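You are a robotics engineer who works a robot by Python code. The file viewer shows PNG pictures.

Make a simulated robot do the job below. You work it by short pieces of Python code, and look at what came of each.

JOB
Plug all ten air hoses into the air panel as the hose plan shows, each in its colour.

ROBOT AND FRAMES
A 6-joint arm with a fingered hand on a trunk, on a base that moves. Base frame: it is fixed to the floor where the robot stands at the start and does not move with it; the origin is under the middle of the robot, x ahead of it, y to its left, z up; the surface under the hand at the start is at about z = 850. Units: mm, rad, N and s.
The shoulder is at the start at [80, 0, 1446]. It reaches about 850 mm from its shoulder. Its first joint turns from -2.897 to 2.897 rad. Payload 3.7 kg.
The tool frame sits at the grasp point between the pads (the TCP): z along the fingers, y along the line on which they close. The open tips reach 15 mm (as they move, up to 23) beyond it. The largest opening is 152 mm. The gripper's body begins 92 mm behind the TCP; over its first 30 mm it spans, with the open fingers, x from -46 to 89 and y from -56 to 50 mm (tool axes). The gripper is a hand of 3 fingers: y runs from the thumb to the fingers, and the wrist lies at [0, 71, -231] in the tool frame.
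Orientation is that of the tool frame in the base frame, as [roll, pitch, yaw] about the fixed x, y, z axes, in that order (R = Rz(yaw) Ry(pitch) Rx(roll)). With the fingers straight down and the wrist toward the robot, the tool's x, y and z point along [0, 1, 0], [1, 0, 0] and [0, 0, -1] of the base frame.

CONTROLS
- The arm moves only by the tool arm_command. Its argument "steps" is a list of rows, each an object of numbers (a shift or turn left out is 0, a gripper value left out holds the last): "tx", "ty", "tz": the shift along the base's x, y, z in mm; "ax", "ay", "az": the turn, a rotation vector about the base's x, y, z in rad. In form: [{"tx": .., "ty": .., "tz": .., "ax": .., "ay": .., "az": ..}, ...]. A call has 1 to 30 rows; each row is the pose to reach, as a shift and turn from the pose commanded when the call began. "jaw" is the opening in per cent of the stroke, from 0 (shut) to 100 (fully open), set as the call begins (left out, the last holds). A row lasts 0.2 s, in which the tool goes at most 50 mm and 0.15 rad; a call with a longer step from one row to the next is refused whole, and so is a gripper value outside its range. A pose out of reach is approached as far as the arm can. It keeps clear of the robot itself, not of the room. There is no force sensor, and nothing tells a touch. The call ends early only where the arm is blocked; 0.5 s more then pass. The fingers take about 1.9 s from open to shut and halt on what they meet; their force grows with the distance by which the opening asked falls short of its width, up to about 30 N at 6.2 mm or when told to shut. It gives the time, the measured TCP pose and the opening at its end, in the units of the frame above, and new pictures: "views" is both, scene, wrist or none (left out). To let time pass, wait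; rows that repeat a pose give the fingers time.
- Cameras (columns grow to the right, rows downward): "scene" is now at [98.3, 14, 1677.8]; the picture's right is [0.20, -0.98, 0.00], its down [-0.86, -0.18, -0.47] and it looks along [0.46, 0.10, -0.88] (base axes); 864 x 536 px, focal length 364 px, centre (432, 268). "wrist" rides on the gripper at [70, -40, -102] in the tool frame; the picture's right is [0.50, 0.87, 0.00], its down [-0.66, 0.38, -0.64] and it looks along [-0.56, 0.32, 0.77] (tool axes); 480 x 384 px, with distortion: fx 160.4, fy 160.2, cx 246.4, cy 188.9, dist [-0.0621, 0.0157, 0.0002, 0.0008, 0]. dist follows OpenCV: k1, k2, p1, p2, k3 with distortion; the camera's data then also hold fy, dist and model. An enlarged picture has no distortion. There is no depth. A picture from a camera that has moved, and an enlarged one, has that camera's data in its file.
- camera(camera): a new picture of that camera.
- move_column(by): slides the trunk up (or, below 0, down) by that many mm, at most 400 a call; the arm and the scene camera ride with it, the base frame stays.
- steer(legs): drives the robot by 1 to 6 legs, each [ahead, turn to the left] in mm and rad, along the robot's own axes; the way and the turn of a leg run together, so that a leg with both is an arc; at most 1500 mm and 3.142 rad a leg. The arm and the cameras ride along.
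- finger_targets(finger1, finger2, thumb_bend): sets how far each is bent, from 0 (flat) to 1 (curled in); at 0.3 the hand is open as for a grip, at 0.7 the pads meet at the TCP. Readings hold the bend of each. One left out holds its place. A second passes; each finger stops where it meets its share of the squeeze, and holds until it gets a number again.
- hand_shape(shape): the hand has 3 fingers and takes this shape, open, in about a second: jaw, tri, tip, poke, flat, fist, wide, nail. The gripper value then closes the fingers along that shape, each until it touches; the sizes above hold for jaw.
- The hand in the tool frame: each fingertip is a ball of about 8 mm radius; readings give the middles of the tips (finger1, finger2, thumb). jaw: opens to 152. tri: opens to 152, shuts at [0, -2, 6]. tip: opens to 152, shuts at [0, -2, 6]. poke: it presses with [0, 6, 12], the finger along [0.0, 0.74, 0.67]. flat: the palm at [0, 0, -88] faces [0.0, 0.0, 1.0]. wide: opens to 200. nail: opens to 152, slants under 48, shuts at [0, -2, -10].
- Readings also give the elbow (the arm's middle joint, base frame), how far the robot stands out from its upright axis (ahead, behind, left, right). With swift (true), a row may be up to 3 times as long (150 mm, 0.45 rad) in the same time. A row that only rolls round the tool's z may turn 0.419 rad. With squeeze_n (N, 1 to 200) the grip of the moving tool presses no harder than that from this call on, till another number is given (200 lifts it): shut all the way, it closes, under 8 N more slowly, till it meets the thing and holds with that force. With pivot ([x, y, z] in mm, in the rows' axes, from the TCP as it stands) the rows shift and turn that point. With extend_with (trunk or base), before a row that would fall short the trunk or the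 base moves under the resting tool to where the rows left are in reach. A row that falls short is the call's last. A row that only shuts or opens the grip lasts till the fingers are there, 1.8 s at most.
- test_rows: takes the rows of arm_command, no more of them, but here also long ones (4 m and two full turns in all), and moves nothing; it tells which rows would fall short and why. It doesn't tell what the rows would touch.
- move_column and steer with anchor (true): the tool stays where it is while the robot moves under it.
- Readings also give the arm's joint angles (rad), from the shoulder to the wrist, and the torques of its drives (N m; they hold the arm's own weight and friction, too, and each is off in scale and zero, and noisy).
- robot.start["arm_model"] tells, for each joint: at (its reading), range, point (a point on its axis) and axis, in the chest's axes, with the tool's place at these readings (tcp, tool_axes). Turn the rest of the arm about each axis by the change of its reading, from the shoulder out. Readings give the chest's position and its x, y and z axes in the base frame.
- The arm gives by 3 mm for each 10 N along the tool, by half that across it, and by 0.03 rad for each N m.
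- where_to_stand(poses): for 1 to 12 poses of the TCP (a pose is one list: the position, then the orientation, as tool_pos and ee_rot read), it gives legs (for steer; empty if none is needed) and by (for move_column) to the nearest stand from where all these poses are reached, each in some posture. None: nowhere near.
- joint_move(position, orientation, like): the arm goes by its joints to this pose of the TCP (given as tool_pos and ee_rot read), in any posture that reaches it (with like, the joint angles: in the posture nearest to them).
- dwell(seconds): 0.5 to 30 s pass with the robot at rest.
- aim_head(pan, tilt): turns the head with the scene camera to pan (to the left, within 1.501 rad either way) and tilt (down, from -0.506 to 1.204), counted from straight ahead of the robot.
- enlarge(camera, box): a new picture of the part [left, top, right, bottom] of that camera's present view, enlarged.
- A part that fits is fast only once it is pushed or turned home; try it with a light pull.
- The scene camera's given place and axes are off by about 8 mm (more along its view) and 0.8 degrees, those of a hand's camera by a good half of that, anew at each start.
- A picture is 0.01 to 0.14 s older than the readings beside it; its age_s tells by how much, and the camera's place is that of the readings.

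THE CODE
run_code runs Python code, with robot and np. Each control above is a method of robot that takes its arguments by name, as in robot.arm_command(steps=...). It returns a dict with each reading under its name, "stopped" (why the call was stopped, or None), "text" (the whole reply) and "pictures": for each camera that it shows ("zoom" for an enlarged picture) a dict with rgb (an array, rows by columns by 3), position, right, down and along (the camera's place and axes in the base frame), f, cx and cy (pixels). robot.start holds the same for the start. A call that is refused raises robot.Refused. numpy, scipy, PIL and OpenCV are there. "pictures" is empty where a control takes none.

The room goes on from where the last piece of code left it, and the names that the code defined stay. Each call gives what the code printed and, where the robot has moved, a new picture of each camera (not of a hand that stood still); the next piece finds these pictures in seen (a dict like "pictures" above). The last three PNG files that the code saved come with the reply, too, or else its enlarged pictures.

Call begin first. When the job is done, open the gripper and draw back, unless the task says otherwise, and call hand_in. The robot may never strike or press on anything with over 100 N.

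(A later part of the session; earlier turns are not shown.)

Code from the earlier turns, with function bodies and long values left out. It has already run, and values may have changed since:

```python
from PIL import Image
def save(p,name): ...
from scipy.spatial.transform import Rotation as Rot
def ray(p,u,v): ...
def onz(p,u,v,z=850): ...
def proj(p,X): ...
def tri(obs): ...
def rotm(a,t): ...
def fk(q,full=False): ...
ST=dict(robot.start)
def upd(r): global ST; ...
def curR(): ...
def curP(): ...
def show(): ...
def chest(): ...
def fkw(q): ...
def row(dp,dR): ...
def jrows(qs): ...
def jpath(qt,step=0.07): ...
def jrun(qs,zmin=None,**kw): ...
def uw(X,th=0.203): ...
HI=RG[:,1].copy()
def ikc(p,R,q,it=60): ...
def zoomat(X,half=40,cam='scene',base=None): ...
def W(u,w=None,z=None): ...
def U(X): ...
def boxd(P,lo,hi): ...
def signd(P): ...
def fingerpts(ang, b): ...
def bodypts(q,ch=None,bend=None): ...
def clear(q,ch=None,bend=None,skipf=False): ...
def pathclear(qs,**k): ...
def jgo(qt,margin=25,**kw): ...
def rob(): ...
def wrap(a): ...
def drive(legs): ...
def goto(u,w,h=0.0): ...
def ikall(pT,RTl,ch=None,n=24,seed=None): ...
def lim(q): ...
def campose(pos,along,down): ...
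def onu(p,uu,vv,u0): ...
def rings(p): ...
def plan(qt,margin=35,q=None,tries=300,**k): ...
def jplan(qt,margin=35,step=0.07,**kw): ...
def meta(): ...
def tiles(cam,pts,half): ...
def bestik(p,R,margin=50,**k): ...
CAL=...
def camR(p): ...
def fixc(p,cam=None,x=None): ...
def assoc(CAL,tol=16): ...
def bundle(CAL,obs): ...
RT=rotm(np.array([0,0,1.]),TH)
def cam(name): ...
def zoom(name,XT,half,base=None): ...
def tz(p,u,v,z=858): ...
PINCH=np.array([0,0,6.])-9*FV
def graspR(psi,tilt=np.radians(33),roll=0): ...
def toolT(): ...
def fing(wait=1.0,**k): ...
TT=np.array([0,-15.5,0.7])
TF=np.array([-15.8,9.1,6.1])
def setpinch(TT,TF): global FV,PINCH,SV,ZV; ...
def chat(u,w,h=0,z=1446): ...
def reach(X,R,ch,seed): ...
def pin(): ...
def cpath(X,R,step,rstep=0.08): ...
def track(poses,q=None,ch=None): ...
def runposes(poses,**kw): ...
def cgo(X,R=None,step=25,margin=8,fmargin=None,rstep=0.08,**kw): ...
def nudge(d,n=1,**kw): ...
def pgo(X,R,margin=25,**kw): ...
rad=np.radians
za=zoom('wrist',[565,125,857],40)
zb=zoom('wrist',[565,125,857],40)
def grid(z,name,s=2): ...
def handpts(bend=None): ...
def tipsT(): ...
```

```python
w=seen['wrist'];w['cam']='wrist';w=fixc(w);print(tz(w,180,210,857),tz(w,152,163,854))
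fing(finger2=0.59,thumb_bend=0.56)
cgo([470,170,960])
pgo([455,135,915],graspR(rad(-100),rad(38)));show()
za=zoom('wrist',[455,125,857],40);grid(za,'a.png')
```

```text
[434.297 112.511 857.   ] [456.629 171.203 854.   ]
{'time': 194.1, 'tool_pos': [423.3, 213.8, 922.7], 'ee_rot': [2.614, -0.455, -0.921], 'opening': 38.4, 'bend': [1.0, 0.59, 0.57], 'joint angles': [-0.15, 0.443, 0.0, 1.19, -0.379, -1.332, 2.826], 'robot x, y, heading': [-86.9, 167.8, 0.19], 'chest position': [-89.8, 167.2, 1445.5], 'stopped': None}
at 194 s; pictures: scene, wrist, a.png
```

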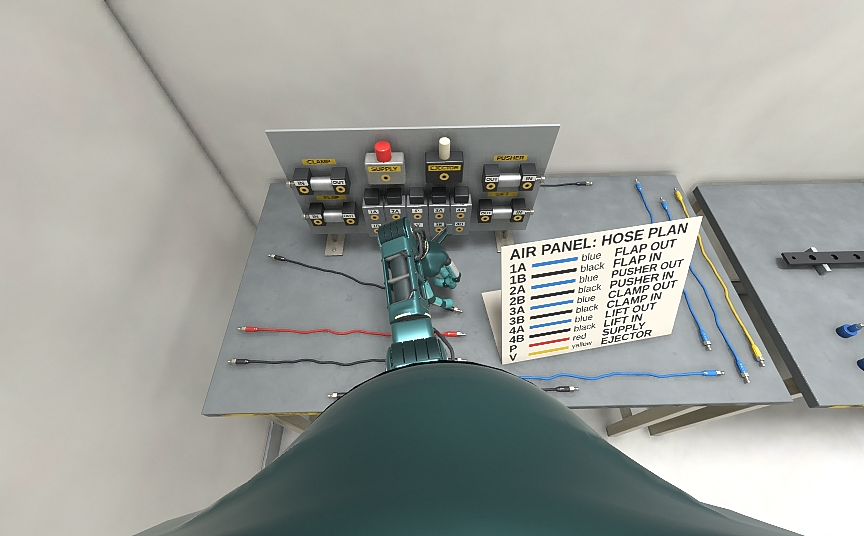

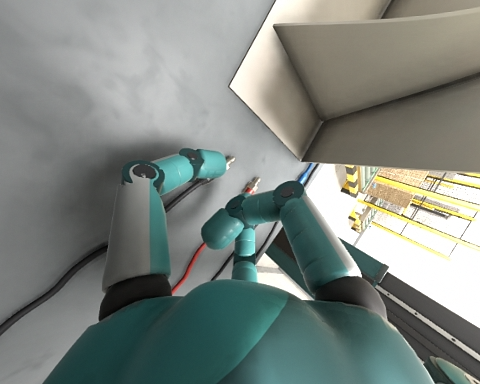

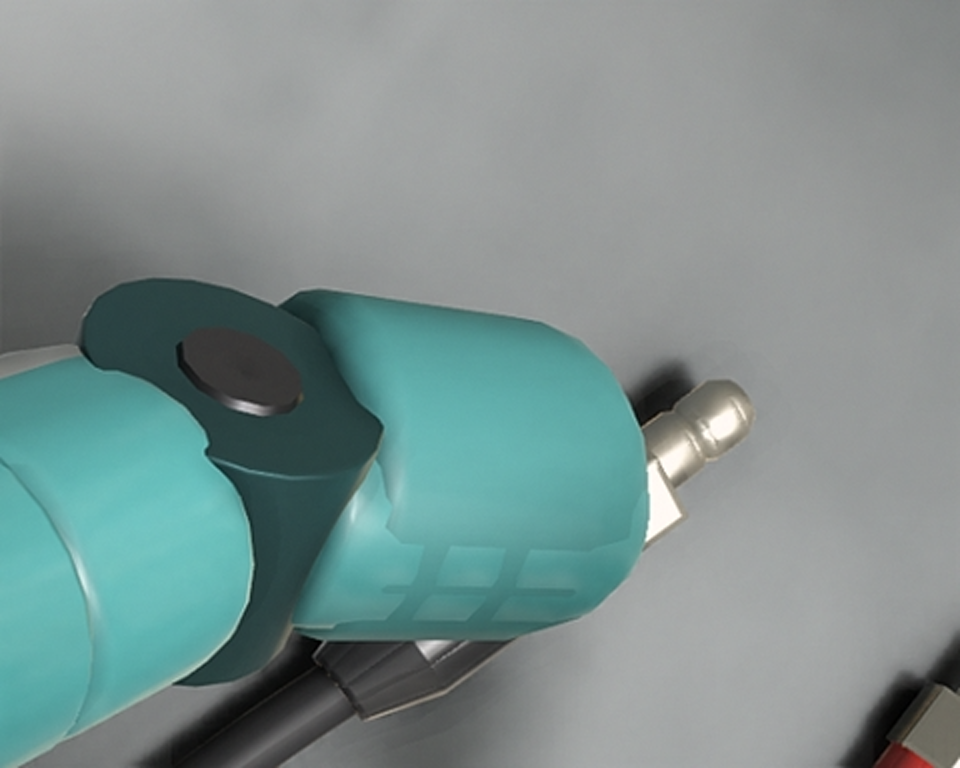

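```python
def plugpose(z,ball,rear,s=2,zb=857,zr=857):
    B=tz(z,ball[0]/s,ball[1]/s,zb);Rr=tz(z,rear[0]/s,rear[1]/s,zr);d=B-Rr;L=np.linalg.norm(d);d/=L
    print('ball',B.round(1),'len',L.round(1),'psi',np.degrees(np.arctan2(d[1],d[0])).round(1));return B,np.arctan2(d[1],d[0])
GS=32.0  # pinch behind the ball's middle
def settle(X,R,tol=0.7,n=3):
    for i in range(n):
        P,R0=pin();e=X-P
        if np.linalg.norm(e)<tol and Rot.from_matrix(R@R0.T).magnitude()<0.012: break
        runposes([(X-R@PINCH,R)])
    return pin()[0]-X
B,psi=plugpose(za,(720,417),(340,685))
d=np.array([np.cos(psi),np.sin(psi),0]);G=B-GS*d;G[2]=860;Rg=graspR(psi,rad(38))
cgo(G+[0,0,30],Rg);print(settle(G+[0,0,30],Rg));print(tipsT(),G)
```

```text
ball [431.  111.6 857. ] len 48.4 psi -112.4
Traceback (most recent call last):
  File "code36", line 13, in <module>
    cgo(G+[0,0,30],Rg);print(settle(G+[0,0,30],Rg));print(tipsT(),G)
    ~~~^^^^^^^^^^^^^^^
  File "code30", line 26, in cgo
    poses=cpath(X,R,step,rstep);qs=track(poses)
                                   ~~~~~^^^^^^^
  File "code30", line 14, in track
    assert e<1.0,('unreachable',p.round(),q2.round(2),e)
           ^^^^^
AssertionError: ('unreachable', array([443., 136., 898.]), array([-0.15,  0.51,  0.  ,  0.99, -0.45, -1.29,  3.  ]), np.float64(24.322225397243706))
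at 194 s; pictures: none, as the robot has not moved
```

```python
HI0=HI.copy();HI[6]=3.6
c,C=chest()
for dz in (0,-80,34):
  for tilt in (25,32,38,45,50):
    q,e=reach(G,graspR(psi,rad(tilt)),(c+[0,0,dz],C),np.array(ST['joint angles']));print(dz,tilt,q.round(2),round(e,1),clear(q,(c+[0,0,dz],C),skipf=True))
HI[:]=HI0
```

```text
0 25 [-0.05  0.42  0.    1.1  -0.23 -1.17  3.01] 0.0 (66.6, 'parts', 44)
0 32 [-0.11  0.48  0.    0.96 -0.36 -1.17  3.08] 0.0 (61.6, 'parts', 44)
0 38 [-0.15  0.55  0.    0.8  -0.47 -1.16  3.16] 0.0 (57.3, 'parts', 44)
0 45 [-0.2   0.7   0.    0.44 -0.63 -1.07  3.32] 0.0 (52.5, 'parts', 44)
0 50 [-0.23  0.69  0.    0.43 -0.66 -1.14  3.33] 15.1 (53.0, 'table', 37)
-80 25 [-0.05  0.41  0.    1.42 -0.21 -1.48  2.94] 0.0 (66.6, 'parts', 44)
-80 32 [-0.11  0.45  0.    1.32 -0.33 -1.48  2.97] 0.0 (61.6, 'parts', 44)
-80 38 [-0.15  0.48  0.    1.21 -0.43 -1.48  3.  ] 0.0 (57.3, 'parts', 44)
-80 45 [-0.2   0.54  0.    1.06 -0.54 -1.47  3.05] 0.0 (52.5, 'parts', 44)
-80 50 [-0.23  0.59  0.    0.92 -0.62 -1.45  3.1 ] 0.0 (44.8, 'table', 37)
34 25 [-0.05  0.45  0.    0.9  -0.25 -1.02  3.05] 0.0 (66.6, 'parts', 44)
34 32 [-0.11  0.54  0.    0.71 -0.4  -1.    3.16] 0.0 (61.6, 'parts', 44)
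34 38 [-0.15  0.69  0.    0.37 -0.56 -0.91  3.33] 0.0 (57.4, 'parts', 44)
34 45 [-0.2   0.65  0.    0.43 -0.6  -1.03  3.32] 22.0 (64.0, 'table', 38)
34 50 [-0.23  0.65  0.    0.43 -0.64 -1.09  3.33] 36.6 (65.1, 'table', 38)
at 194 s; pictures: none, as the robot has not moved
```

```python
def column(by,anchor=True):
    r=upd(robot.move_column(by=float(by),anchor=anchor))
    if r['stopped']: print('STOP',r['stopped'])
    return r
column(-130);show()
Rg=graspR(psi,rad(36))
cgo(G+[0,0,30],Rg);print(settle(G+[0,0,30],Rg));print(tipsT(),G)
cgo(G+[0,0,3],Rg,step=8,fmargin=-3);print(settle(G+[0,0,3],Rg));print(tipsT());show()
za=zoom('wrist',G,40);grid(za,'a.png')
```

```text
{'time': 196.5, 'tool_pos': [422.1, 213.5, 923.5], 'ee_rot': [2.614, -0.455, -0.919], 'opening': 38.4, 'bend': [1.0, 0.59, 0.57], 'joint angles': [-0.15, 0.506, 0.0, 1.58, -0.375, -1.752, 2.66], 'robot x, y, heading': [-86.9, 167.8, 0.19], 'chest position': [-88.8, 166.0, 1318.6], 'stopped': None}
[ 0.431 -0.575  0.665]
[[467.686 173.505 922.882]
 [422.641 153.742 889.196]
 [468.064 135.559 886.73 ]] [443.184 141.238 860.   ]
[-0.366  0.971 -1.292]
[[466.817 174.754 894.278]
 [423.013 156.193 860.344]
 [466.015 138.219 858.904]]
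{'time': 202.5, 'tool_pos': [408.7, 218.6, 869.1], 'ee_rot': [2.644, -0.429, -1.153], 'opening': 37.0, 'bend': [1.0, 0.59, 0.57], 'joint angles': [-0.14, 0.482, 0.0, 1.422, -0.4, -1.642, 2.927], 'robot x, y, heading': [-86.9, 167.8, 0.19], 'chest position': [-89.3, 166.0, 1318.7], 'stopped': None}
at 202 s; pictures: scene, wrist, a.png
```

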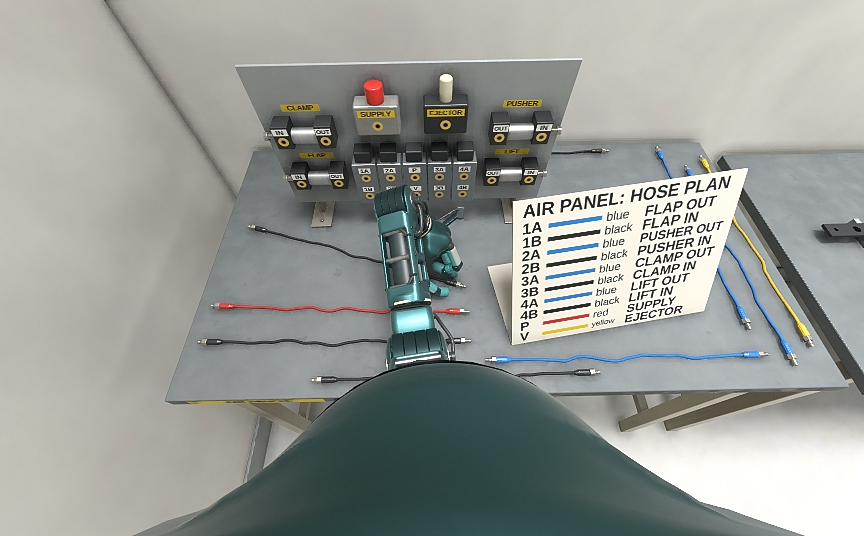

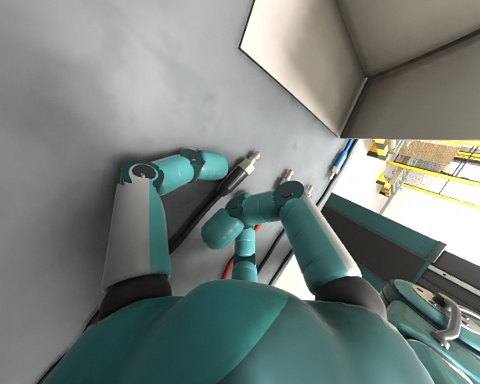

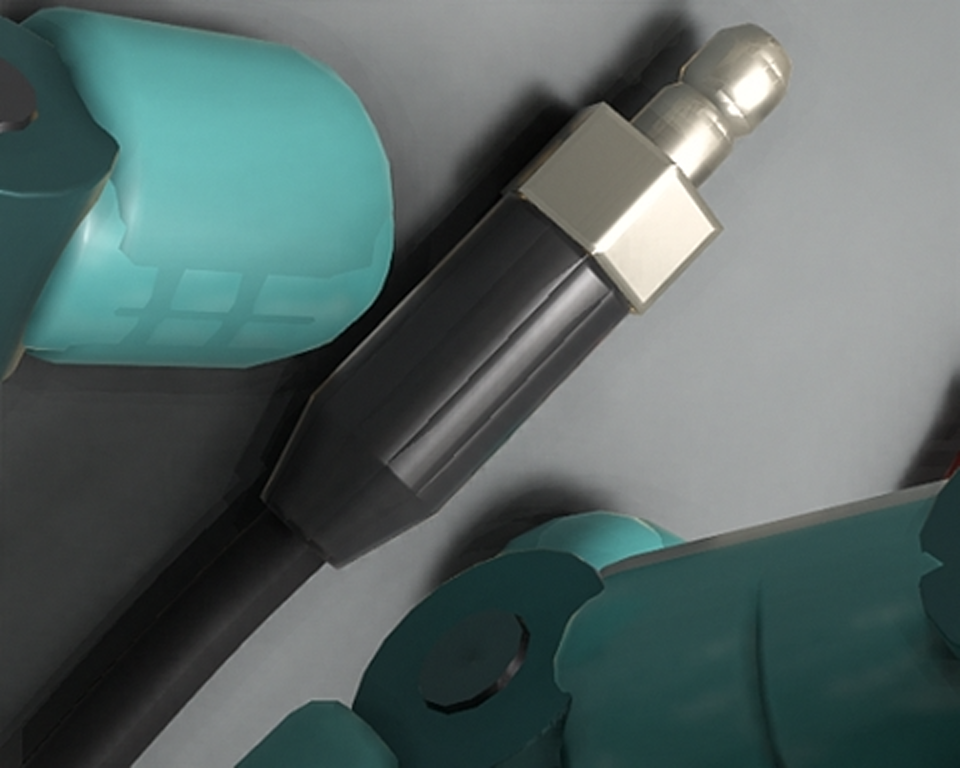

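```python
B,psi=plugpose(za,(738,78),(300,530))
d=np.array([np.cos(psi),np.sin(psi),0]);G=B-GS*d;G[2]=859;Rg=graspR(psi,rad(36))
fing(finger2=0.625,thumb_bend=0.605);print(tipsT())
cgo(G,Rg,step=8,fmargin=-3);print(settle(G,Rg));print(tipsT())
for k in range(1):
    t=fing(finger2=0.72,thumb_bend=0.70);print(ST['bend'],t,np.linalg.norm(t[1]-t[2]));print(tipsT())
za=zoom('wrist',G+10*d,40);grid(za,'a.png');print(ST['joint torques'])
```

```text
ball [431.7 112.5 857. ] len 47.7 psi -112.5
[[466.586 173.904 893.82 ]
 [426.975 151.923 859.773]
 [460.158 135.117 859.564]]
[-1.108  1.761  2.588]
[[467.07  176.561 893.738]
 [427.538 151.51  861.283]
 [460.419 139.234 861.902]]
[1.0, 0.63, 0.74] [[-18.3 -10.8 -46.9]
 [-17.9  10.2   8.7]
 [  0.6  -4.5   3. ]] 24.306994878018138
[[470.592 174.786 895.058]
 [430.297 148.234 860.361]
 [449.582 134.634 866.191]]
[-0.94, 4.6, 0.06, 2.4, 1.4, -0.67, 0.84]
at 210 s; pictures: scene, wrist, a.png
```

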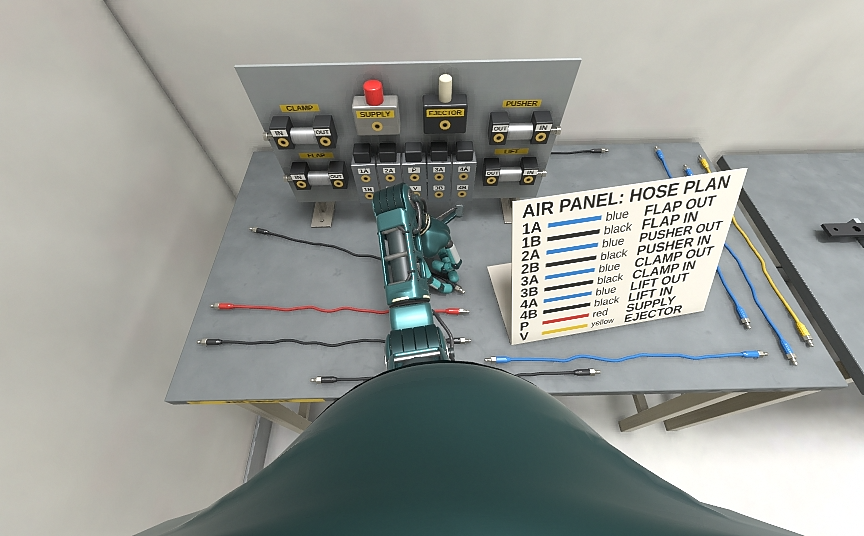

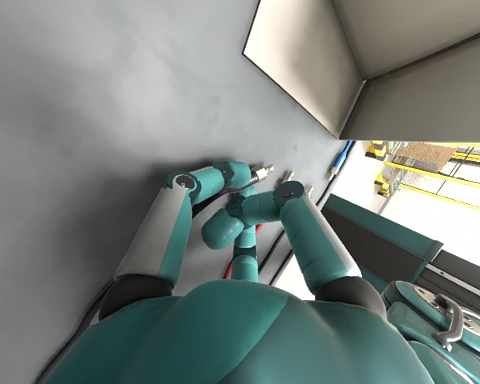

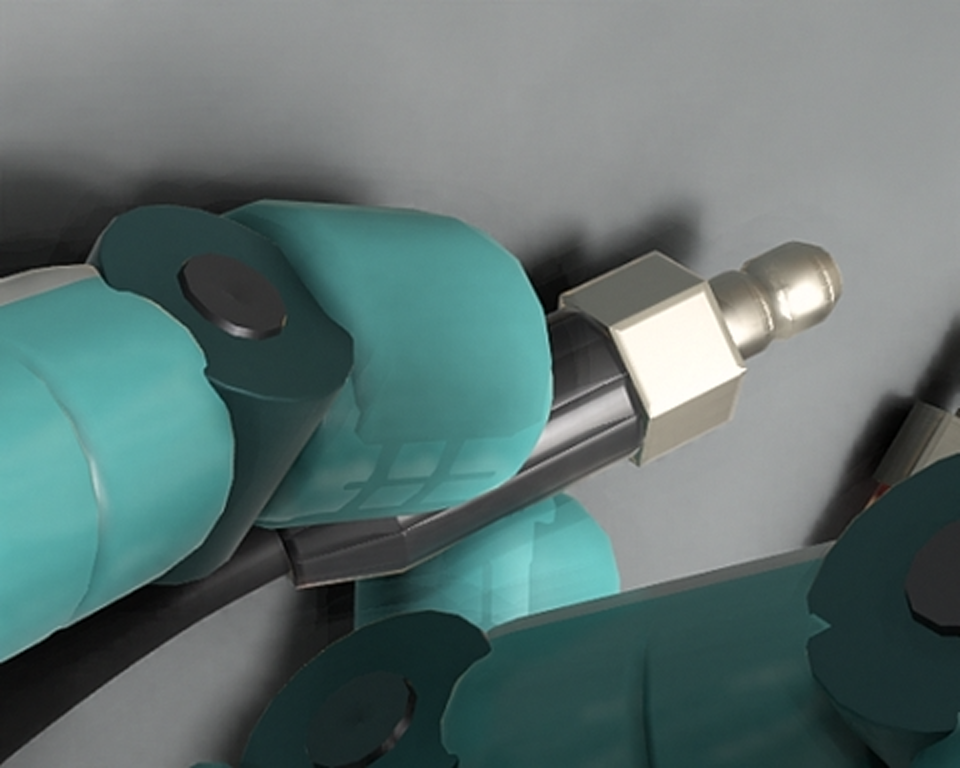

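```python
nudge([0,0,60],6);show();print(ST['fingertips'])
za=zoom('wrist',pin()[0]+10*d,40);grid(za,'a.png')
zs=zoom('scene',pin()[0],45);save(zs,'b.png')
```

```text
{'time': 214.1, 'tool_pos': [408.9, 219.4, 925.5], 'ee_rot': [2.633, -0.434, -1.142], 'opening': 36.3, 'bend': [1.0, 0.67, 0.73], 'joint angles': [-0.143, 0.536, 0.0, 1.541, -0.415, -1.808, 2.852], 'robot x, y, heading': [-86.9, 167.8, 0.19], 'chest position': [-89.3, 167.4, 1317.5], 'stopped': None}
[[-18.3, -10.8, -46.9], [-11.3, 5.9, 8.4], [0.2, -2.8, 0.1]]
at 214 s; pictures: scene, wrist, a.png, b.png
```

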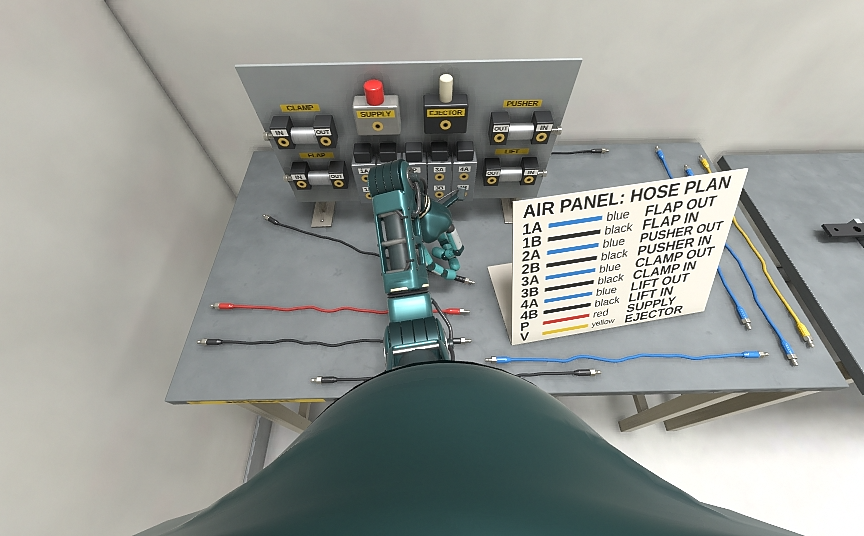

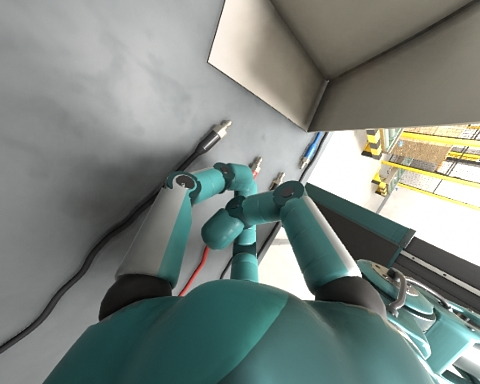

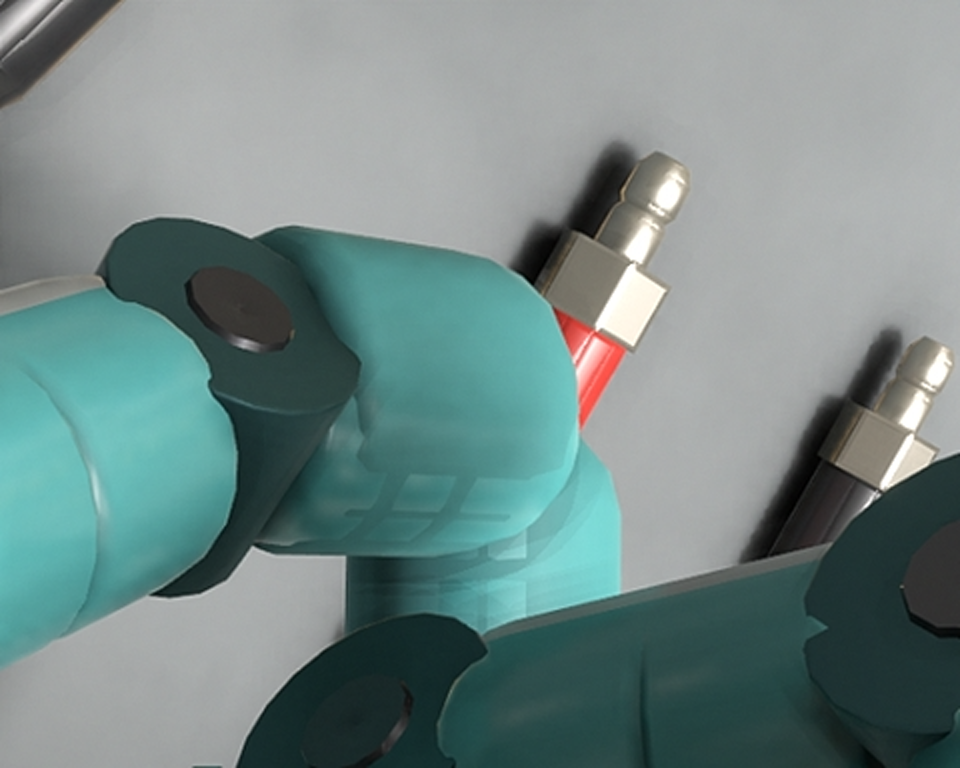

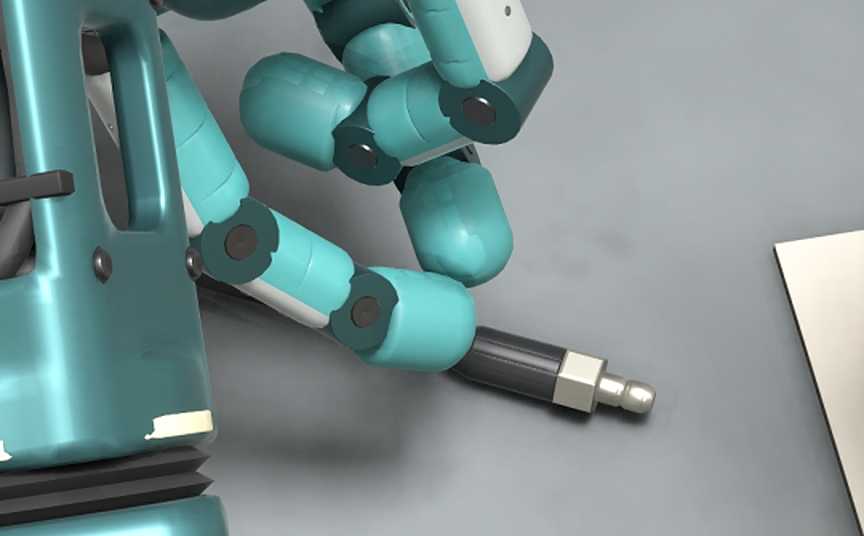

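```python
fing(finger2=0.625,thumb_bend=0.605);print(ST['fingertips'])
cgo([500,230,925],graspR(rad(-90),rad(36)))
cgo([500,230,868],step=15)
for i in range(13):
    nudge([0,0,-1]);t=tipsT();print(i+1,pin()[0].round(1),t[1].round(1),t[2].round(1),ST['fingertips'][1:],ST['joint torques'][1],ST['joint torques'][3])
zs=zoom('scene',pin()[0],30);save(zs,'b.png')
nudge([0,0,30],3)
```

```text
[[-18.3, -10.8, -46.9], [-20.8, 11.8, 6.5], [-0.3, -20.4, 0.5]]
Traceback (most recent call last):
  File "code41", line 2, in <module>
    cgo([500,230,925],graspR(rad(-90),rad(36)))
    ~~~^^^^^^^^^^^^^^^^^^^^^^^^^^^^^^^^^^^^^^^^
  File "code30", line 27, in cgo
    c=pathclear(qs,skipf=True);assert c[0]>margin,('body too near',c)
                                      ^^^^^^^^^^^
AssertionError: ('body too near', (1.8, 'parts', 44))
at 216 s; pictures: scene, wrist
```

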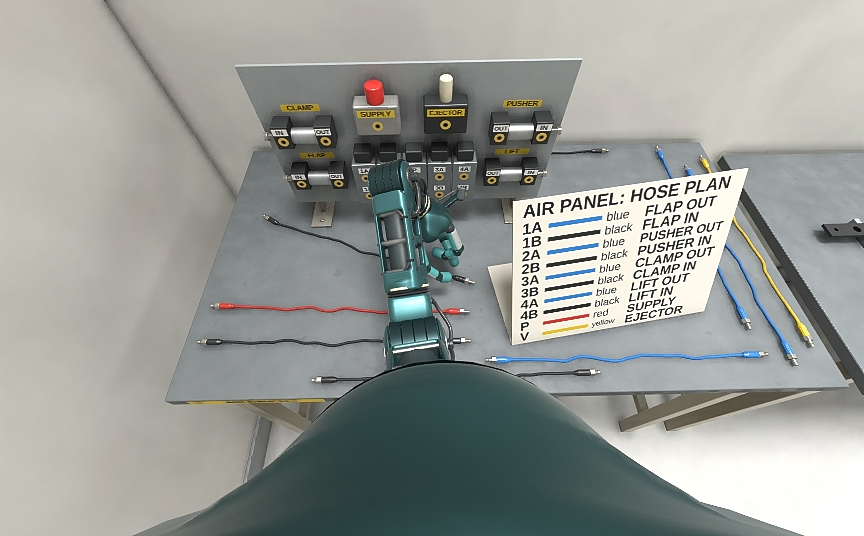

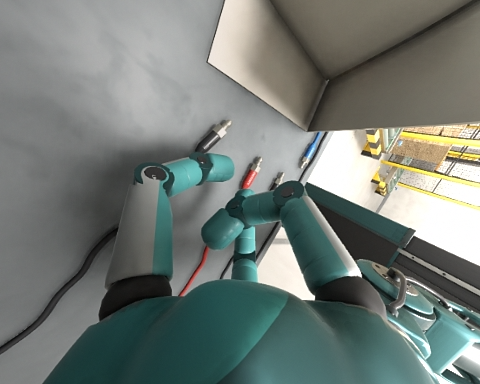

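```python
cgo([440,340,925],graspR(rad(-90),rad(36)))
cgo([440,340,868],step=15)
for i in range(13):
    nudge([0,0,-1]);t=tipsT();print(i+1,pin()[0].round(1),t[1].round(1),t[2].round(1),ST['fingertips'][1:],ST['joint torques'][1],ST['joint torques'][3])
zs=zoom('wrist',pin()[0],40);save(zs,'b.png')
nudge([0,0,30],3)
```

```text
Traceback (most recent call last):
  File "code42", line 2, in <module>
    cgo([440,340,868],step=15)
    ~~~^^^^^^^^^^^^^^^^^^^^^^^
  File "code30", line 28, in cgo
    c=pathclear(qs);assert c[0]>(margin if fmargin is None else fmargin),('finger too near',c)
                           ^^^^^^^^^^^^^^^^^^^^^^^^^^^^^^^^^^^^^^^^^^^^^
AssertionError: ('finger too near', (7.8, 'table', 36))
at 218 s; pictures: scene, wrist
```

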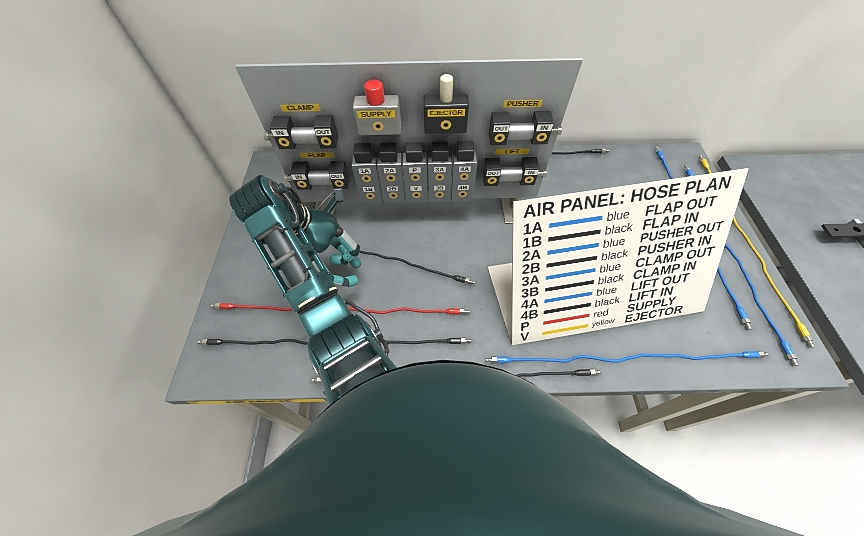

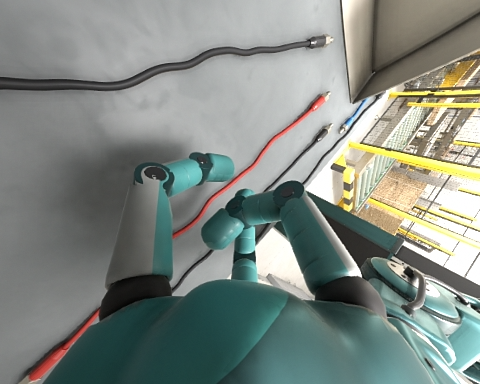

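```python
cgo([440,340,868],step=15,fmargin=0)
for i in range(13):
    nudge([0,0,-1]);t=tipsT();print(i+1,pin()[0].round(1),t[1].round(1),t[2].round(1),ST['fingertips'][1:],ST['joint torques'][1],ST['joint torques'][3])
zs=zoom('scene',pin()[0],30);save(zs,'b.png')
nudge([0,0,30],3)
```

```text
1 [440.7 339.3 867. ] [420.9 341.9 865.9] [459.5 341.2 864.8] [[-20.8, 11.8, 6.5], [-0.3, -20.4, 0.5]] 13.0 5.58
2 [441.7 341.4 865.1] [421.9 344.1 864. ] [460.5 343.4 862.9] [[-20.8, 11.8, 6.5], [-0.3, -20.4, 0.5]] 12.78 6.6
3 [440.4 341.8 864.4] [420.5 344.4 863.3] [459.2 343.7 862.2] [[-20.8, 11.8, 6.5], [-0.3, -20.4, 0.5]] 12.83 6.28
4 [441.2 340.7 864.9] [421.4 343.4 863.7] [460.  342.6 862.8] [[-20.8, 11.8, 6.5], [-0.3, -20.4, 0.5]] 12.55 6.77
5 [440.9 341.3 862. ] [421.1 343.9 860.9] [459.7 343.2 859.8] [[-20.8, 11.8, 6.5], [-0.3, -20.4, 0.5]] 13.13 6.14
6 [440.6 340.  861.5] [420.8 342.6 860.4] [459.4 342.  859.3] [[-20.8, 11.8, 6.5], [-0.3, -20.4, 0.5]] 12.87 6.58
7 [440.5 338.8 861. ] [420.7 341.4 859.9] [459.3 340.8 858.8] [[-20.8, 11.8, 6.5], [-0.3, -20.4, 0.5]] 12.58 6.05
8 [440.1 339.3 861.1] [422.1 341.2 860.6] [457.7 341.7 859.8] [[-19.0, 10.8, 6.1], [-0.9, -19.2, -0.2]] 12.62 5.69
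9 [440.8 339.2 860.5] [421.3 342.6 861.6] [458.3 340.4 859.7] [[-20.3, 12.2, 4.2], [0.1, -18.5, 0.1]] 11.56 5.45
10 [440.4 341.  862.6] [422.  341.9 861.7] [458.9 342.6 860.6] [[-18.7, 11.3, 7.1], [-0.1, -20.0, 0.6]] 9.64 4.67
11 [440.8 339.2 859.8] [421.7 343.6 861.4] [459.5 342.4 861.9] [[-20.6, 11.8, 3.2], [0.5, -18.9, -3.6]] 11.02 5.04
12 [440.8 341.8 860.7] [426.8 342.  861.2] [459.1 343.7 860.2] [[-15.2, 8.5, 5.6], [0.2, -19.2, -0.7]] 9.52 4.78
13 [442.6 338.9 859.4] [423.2 343.  860.7] [459.9 341.2 860.4] [[-20.6, 12.1, 3.7], [-0.1, -17.9, -1.9]] 9.54 3.44
at 228 s; pictures: scene, wrist, b.png
```

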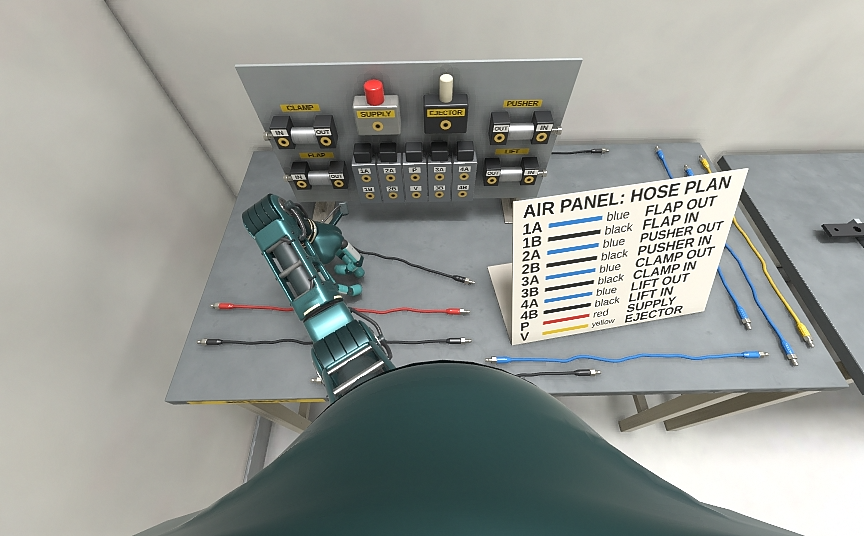

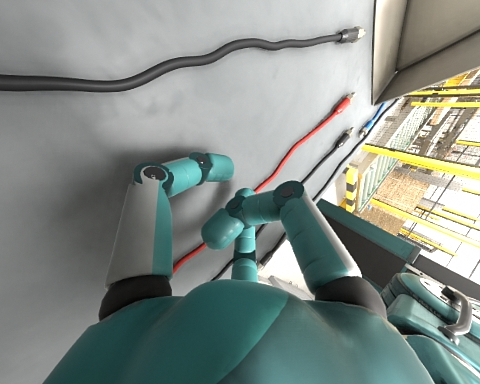

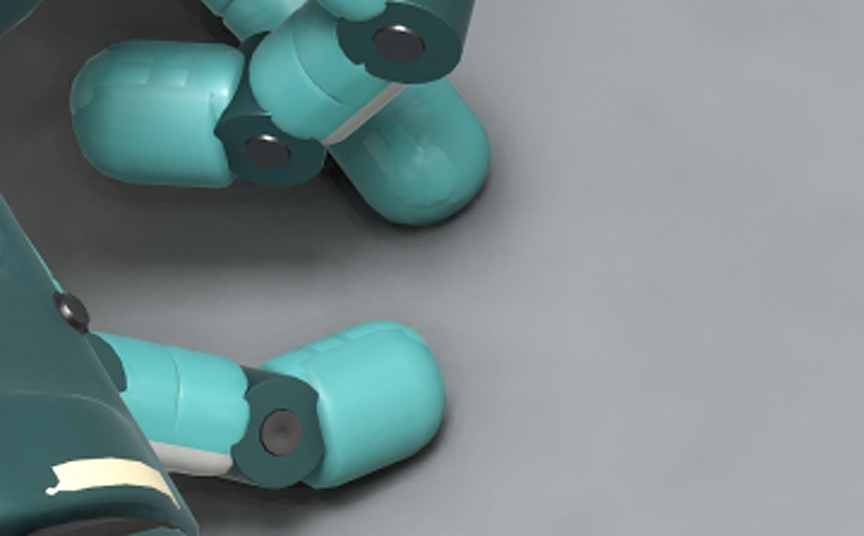

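```python
CMD={}
def sync():
    CMD['p'],CMD['R']=U(curP()),RT.T@curR();CMD['n']=1
def fuse():
    # free-air reading: refine the estimate of the commanded pose
    n=CMD['n']=min(CMD['n']+1,8);p,R=U(curP()),RT.T@curR()
    if np.linalg.norm(p-CMD['p'])>5: print('resync',(p-CMD['p']).round(1));sync();return
    CMD['p']=CMD['p']+(p-CMD['p'])/n;CMD['R']=Rot.from_rotvec(Rot.from_matrix(R@CMD['R'].T).as_rotvec()/n).as_matrix()@CMD['R']
def toolT(): return CMD['p'].copy(),CMD['R'].copy()
def meas(): return U(curP())+RT.T@curR()@PINCH
def runposes(poses,free=True,**kw):
    for i in range(0,len(poses),30):
        p0,R0=toolT();ch=poses[i:i+30]
        r=upd(robot.arm_command(steps=[row(RT@(p-p0),RT@R@R0.T@RT.T) for p,R in ch],**kw))
        if r['stopped']: sync();raise RuntimeError(r['stopped'])
        CMD['p'],CMD['R']=ch[-1][0].copy(),Rot.from_matrix(ch[-1][1]).as_matrix()
        if free: fuse()
    return r
def nudge(d,n=1,free=False,**kw):
    p,R=toolT();return runposes([(p+np.array(d,float)*(i+1)/n,R) for i in range(n)],free=free,**kw)
def jrun(qs,zmin=None,**kw):
    for i in range(0,len(qs),28):
        r=upd(robot.arm_command(steps=jrows(qs[i:i+28]),**kw));sync()
        if r['stopped']: print('STOP',r['stopped']);break
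    return r
def column(by,anchor=True):
    r=upd(robot.move_column(by=float(by),anchor=anchor));sync()
    if r['stopped']: print('STOP',r['stopped'])
    return r
def drive(legs):
    r=upd(robot.steer(legs=[[float(a),float(b)] for a,b in legs]));sync()
    if r['stopped']: print('STOP',r['stopped'])
    return r
def camw():
    # wrist picture, placed by the smoothed commanded pose
    return cam('wrist')
sync()
def lookpos(G,psi):
    d=np.array([np.cos(psi),np.sin(psi),0]);l=np.array([-d[1],d[0],0]);return np.array([G[0],G[1],905.])-22*d-42*l
s=cam('scene');print(tz(s,473,281,857),tz(s,455,277,857))
G=tz(s,462,278.5,857);psi=rad(-105)
cgo([440,250,915]);cgo(lookpos(G,psi),graspR(psi,rad(36)))
za=zoom('wrist',G,40);grid(za,'a.png')
```

```text
[448.876  93.285 857.   ] [460.237 132.77  857.   ]
at 231 s; pictures: scene, wrist, a.png
```

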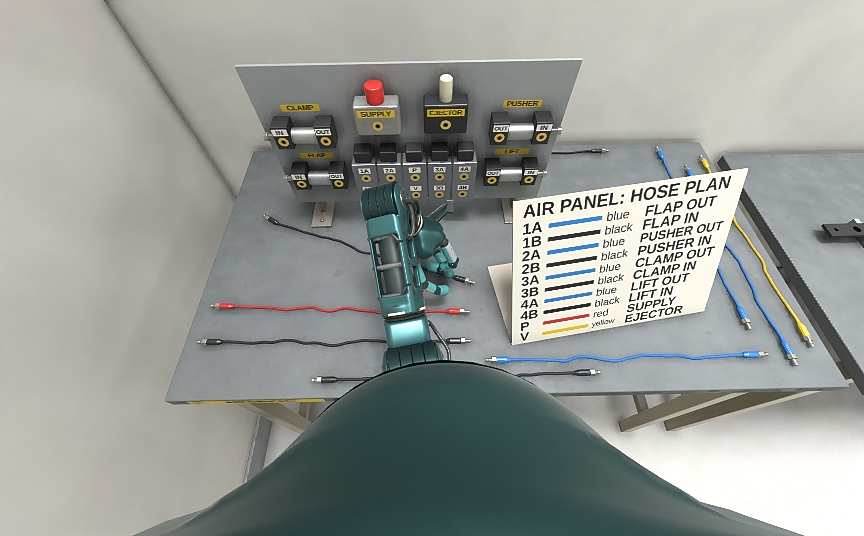

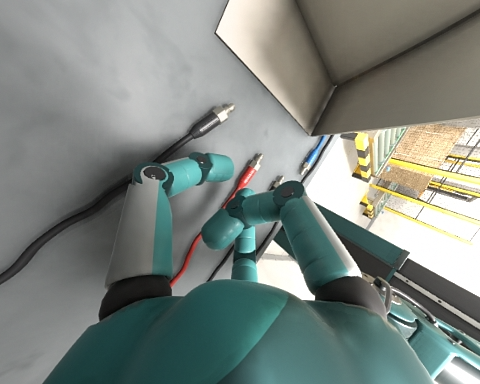

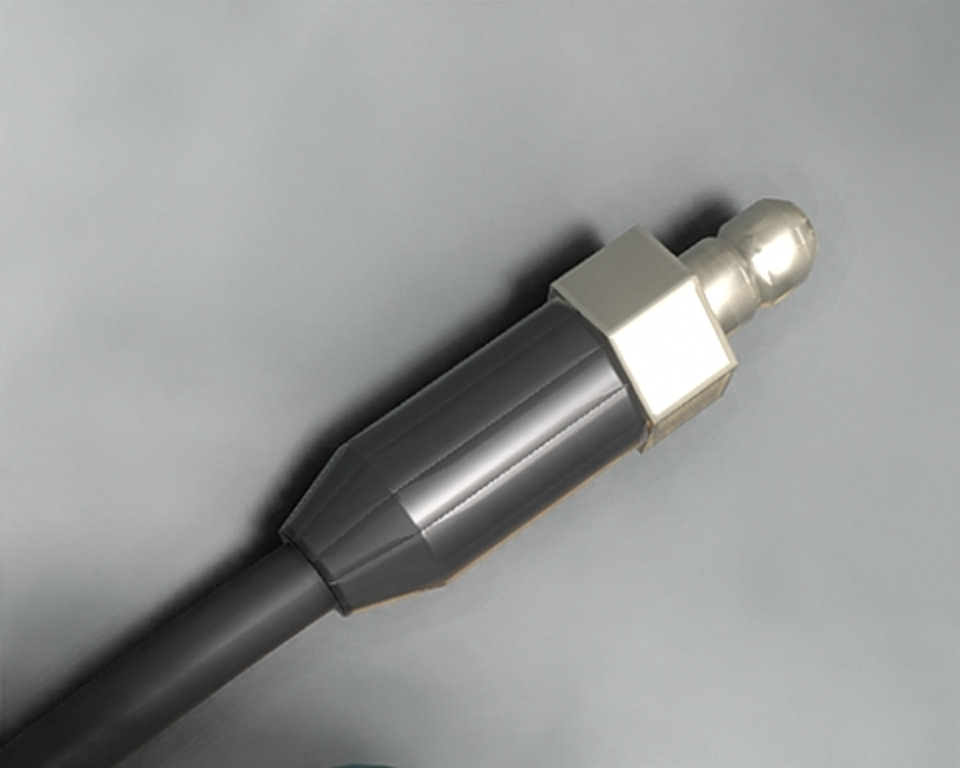

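```python
ws=[z for z in CAL if z['cam']=='wrist']
CP=np.mean([z['m']['R'].T@(fixc(z)['position']-z['m']['P']) for z in ws],0)
CR=Rot.from_matrix([z['m']['R'].T@camR(fixc(z)) for z in ws]).mean().as_matrix();print(CP,CR)
def repose(p):
    P,R=toolT();o=dict(p);o['position']=W(P+R@CP);o['right'],o['down'],o['along']=(RT@R@CR).T;return o
def intool(p):
    o=dict(p);o['position']=CP;o['right'],o['down'],o['along']=CR.T;return o
B,psi=plugpose(repose(za),(768,252),(313,574));B,psi=plugpose(za,(768,252),(313,574))
B,psi=plugpose(repose(za),(768,252),(313,574))
d=np.array([np.cos(psi),np.sin(psi),0]);G=B-30*d;G[2]=863;Rg=graspR(psi,rad(36))
fing(finger2=0.61,thumb_bend=0.59)
cgo(G+[0,0,30],Rg);cgo(G+[0,0,3],Rg,step=9,fmargin=-3);print(tipsT())
def st(tag=''):
    t=np.array(ST['fingertips']);print(tag,ST['bend'],t[1],t[2],'D',np.linalg.norm(t[1]-t[2]).round(1),'z',tipsT()[1:,2].round(1),'meas',meas().round(1))
fing(finger2=0.635,thumb_bend=0.615);st()
nudge([0,0,-4.5],2);st()
fing(finger2=0.648,thumb_bend=0.628);st();nudge([0,0,-1]);z1=zoom('wrist',G+10*d,40)
fing(finger2=0.662,thumb_bend=0.642);st();z2=zoom('wrist',G+10*d,40)
Image.fromarray(np.hstack([z1['rgb'],z2['rgb']])).save('a.png')
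```

```text
[  69.789  -39.639 -104.623] [[ 0.507 -0.657 -0.557]
 [ 0.862  0.392  0.323]
 [ 0.006 -0.644  0.765]]
ball [440.5  91.3 857. ] len 48.2 psi -112.1
ball [442.3  92.9 857. ] len 47.8 psi -112.2
ball [440.5  91.3 857. ] len 48.2 psi -112.1
[[475.968 151.973 898.195]
 [433.926 130.261 865.304]
 [471.682 113.046 862.569]]
 [1.0, 0.63, 0.63] [-19.2  10.8   6.1] [ -1.  -18.1   0.8] D 34.6 z [865.1 864.2] meas [453.5 119.5 865.3]
 [1.0, 0.63, 0.63] [-19.2  10.8   6.1] [ -1.  -18.1   0.8] D 34.6 z [860.6 859.7] meas [451.7 119.5 862.4]
 [1.0, 0.64, 0.64] [-16.9  10.    5.6] [  0.  -15.8   0.9] D 31.2 z [861.6 861. ] meas [451.8 119.5 862.4]
 [1.0, 0.64, 0.63] [-16.2   9.5   6.5] [ -0.1 -18.3  -0.2] D 32.8 z [860.  859.8] meas [451.6 118.5 859.3]
at 242 s; pictures: scene, wrist, a.png
```

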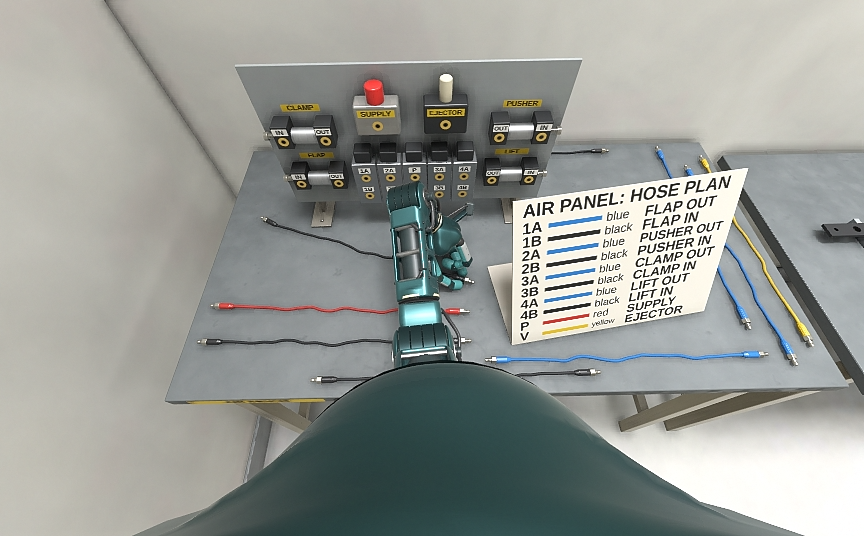

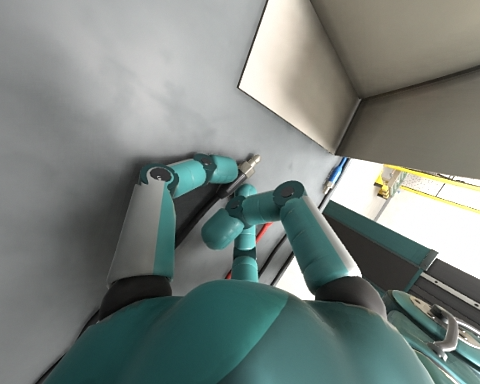

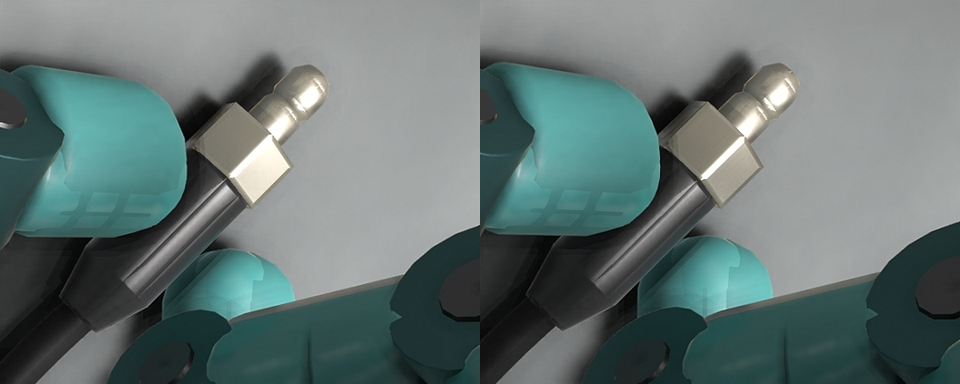

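```python
def hz():
    P,R=toolT();b=repose(cam('wrist'));u,v=250,168
    z=robot.enlarge(camera='wrist',box=[u-40,v-32,u+40,v+32])['pictures']['zoom'];z['cam']='wrist';return repose(z)
ims=[hz()['rgb']]
nudge([0,0,20],5);st();ims.append(hz()['rgb'])
nudge([0,0,60],6);st();ims.append(hz()['rgb'])
upd(robot.dwell(seconds=8));st();ims.append(hz()['rgb'])
Image.fromarray(np.vstack([np.hstack(ims[:2]),np.hstack(ims[2:])])).save('a.png')
```

```text
[1.0, 0.66, 0.65] [-13.1   8.4   5.7] [ -0.1 -12.4   0.6] D 25.1 z [881.4 881.7] meas [451.9 118.8 880.7]
 [1.0, 0.66, 0.65] [-13.1   8.4   5.7] [ -0.1 -12.4   0.6] D 25.1 z [941.4 941.7] meas [451.2 118.2 940.1]
 [1.0, 0.66, 0.65] [-13.1   8.4   5.7] [ -0.1 -12.4   0.6] D 25.1 z [941.4 941.7] meas [451.3 118.2 939.9]
at 253 s; pictures: scene, wrist, a.png
```

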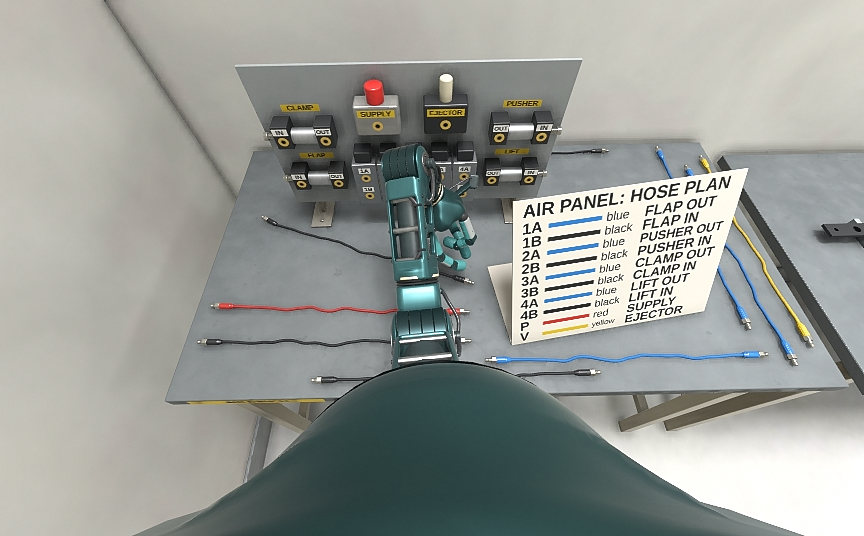

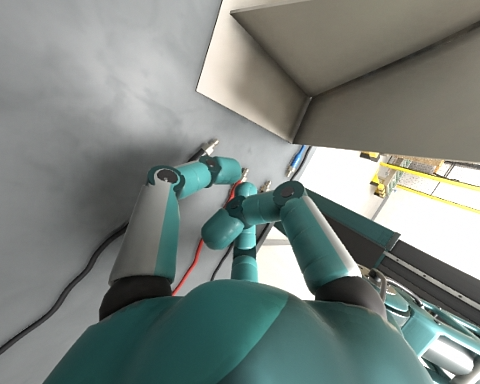

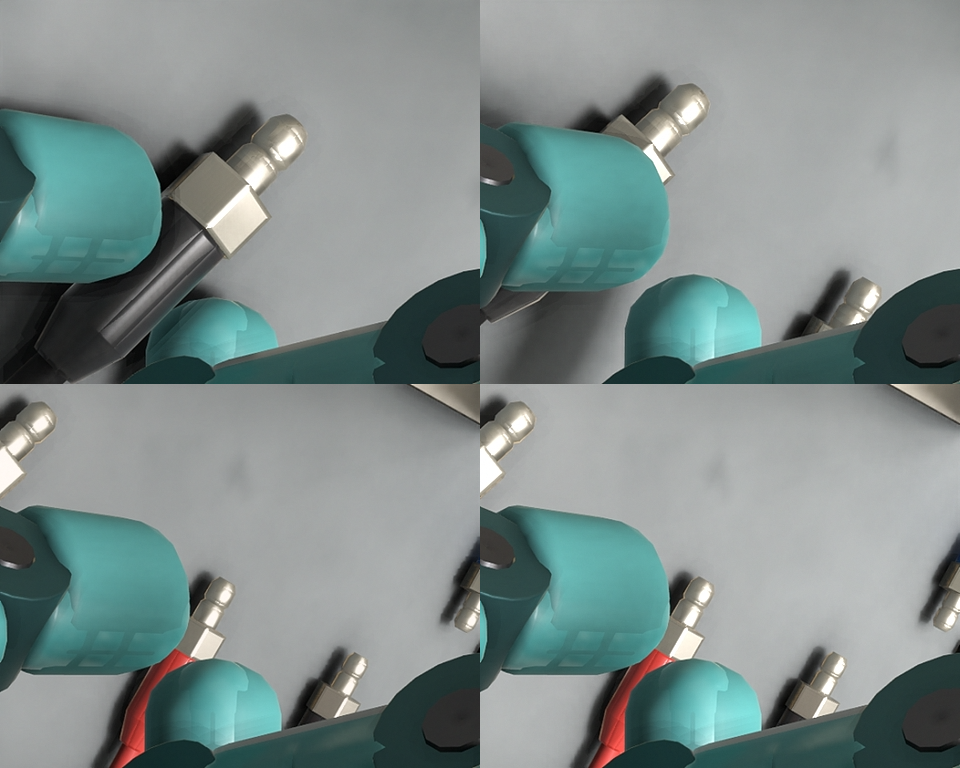

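```python
fing(finger2=0.61,thumb_bend=0.59)
cgo(G+[0,0,3.5],Rg,step=12,fmargin=-3)
fing(finger2=0.635,thumb_bend=0.615);st()
nudge([0,0,-3.0],2);st();ims=[hz()['rgb']]
fing(finger2=0.665,thumb_bend=0.645);st();ims.append(hz()['rgb'])
nudge([0,0,-3],2);st();ims.append(hz()['rgb'])
nudge([0,0,12],4);st();ims.append(hz()['rgb'])
def quad(ims,name='a.png'):
    ims=list(ims)+[np.zeros_like(ims[0])]*(len(ims)%2)
    Image.fromarray(np.vstack([np.hstack(ims[i:i+2]) for i in range(0,len(ims),2)])).save(name)
quad(ims)
```

```text
[1.0, 0.63, 0.62] [-18.   11.3   5.6] [  0.5 -18.2   0.4] D 35.2 z [867.  865.8] meas [450.8 117.2 867.1]
 [1.0, 0.63, 0.62] [-18.   11.3   5.6] [  0.5 -18.2   0.4] D 35.2 z [864.  862.8] meas [451.1 118.3 863.8]
 [1.0, 0.66, 0.65] [-13.7   8.3   6.2] [ -0.2 -13.2   0.6] D 26.0 z [864.  864.5] meas [451.1 118.5 863.9]
 [1.0, 0.66, 0.65] [-13.7   8.3   6.2] [ -0.1 -12.5  -1.4] D 26.0 z [861.  863.5] meas [451.7 117.8 863. ]
 [1.0, 0.66, 0.65] [-13.7   8.3   6.2] [ -0.2 -13.8   1.2] D 26.4 z [873.  872.8] meas [451.2 119.2 873.5]
at 263 s; pictures: scene, wrist, a.png
```

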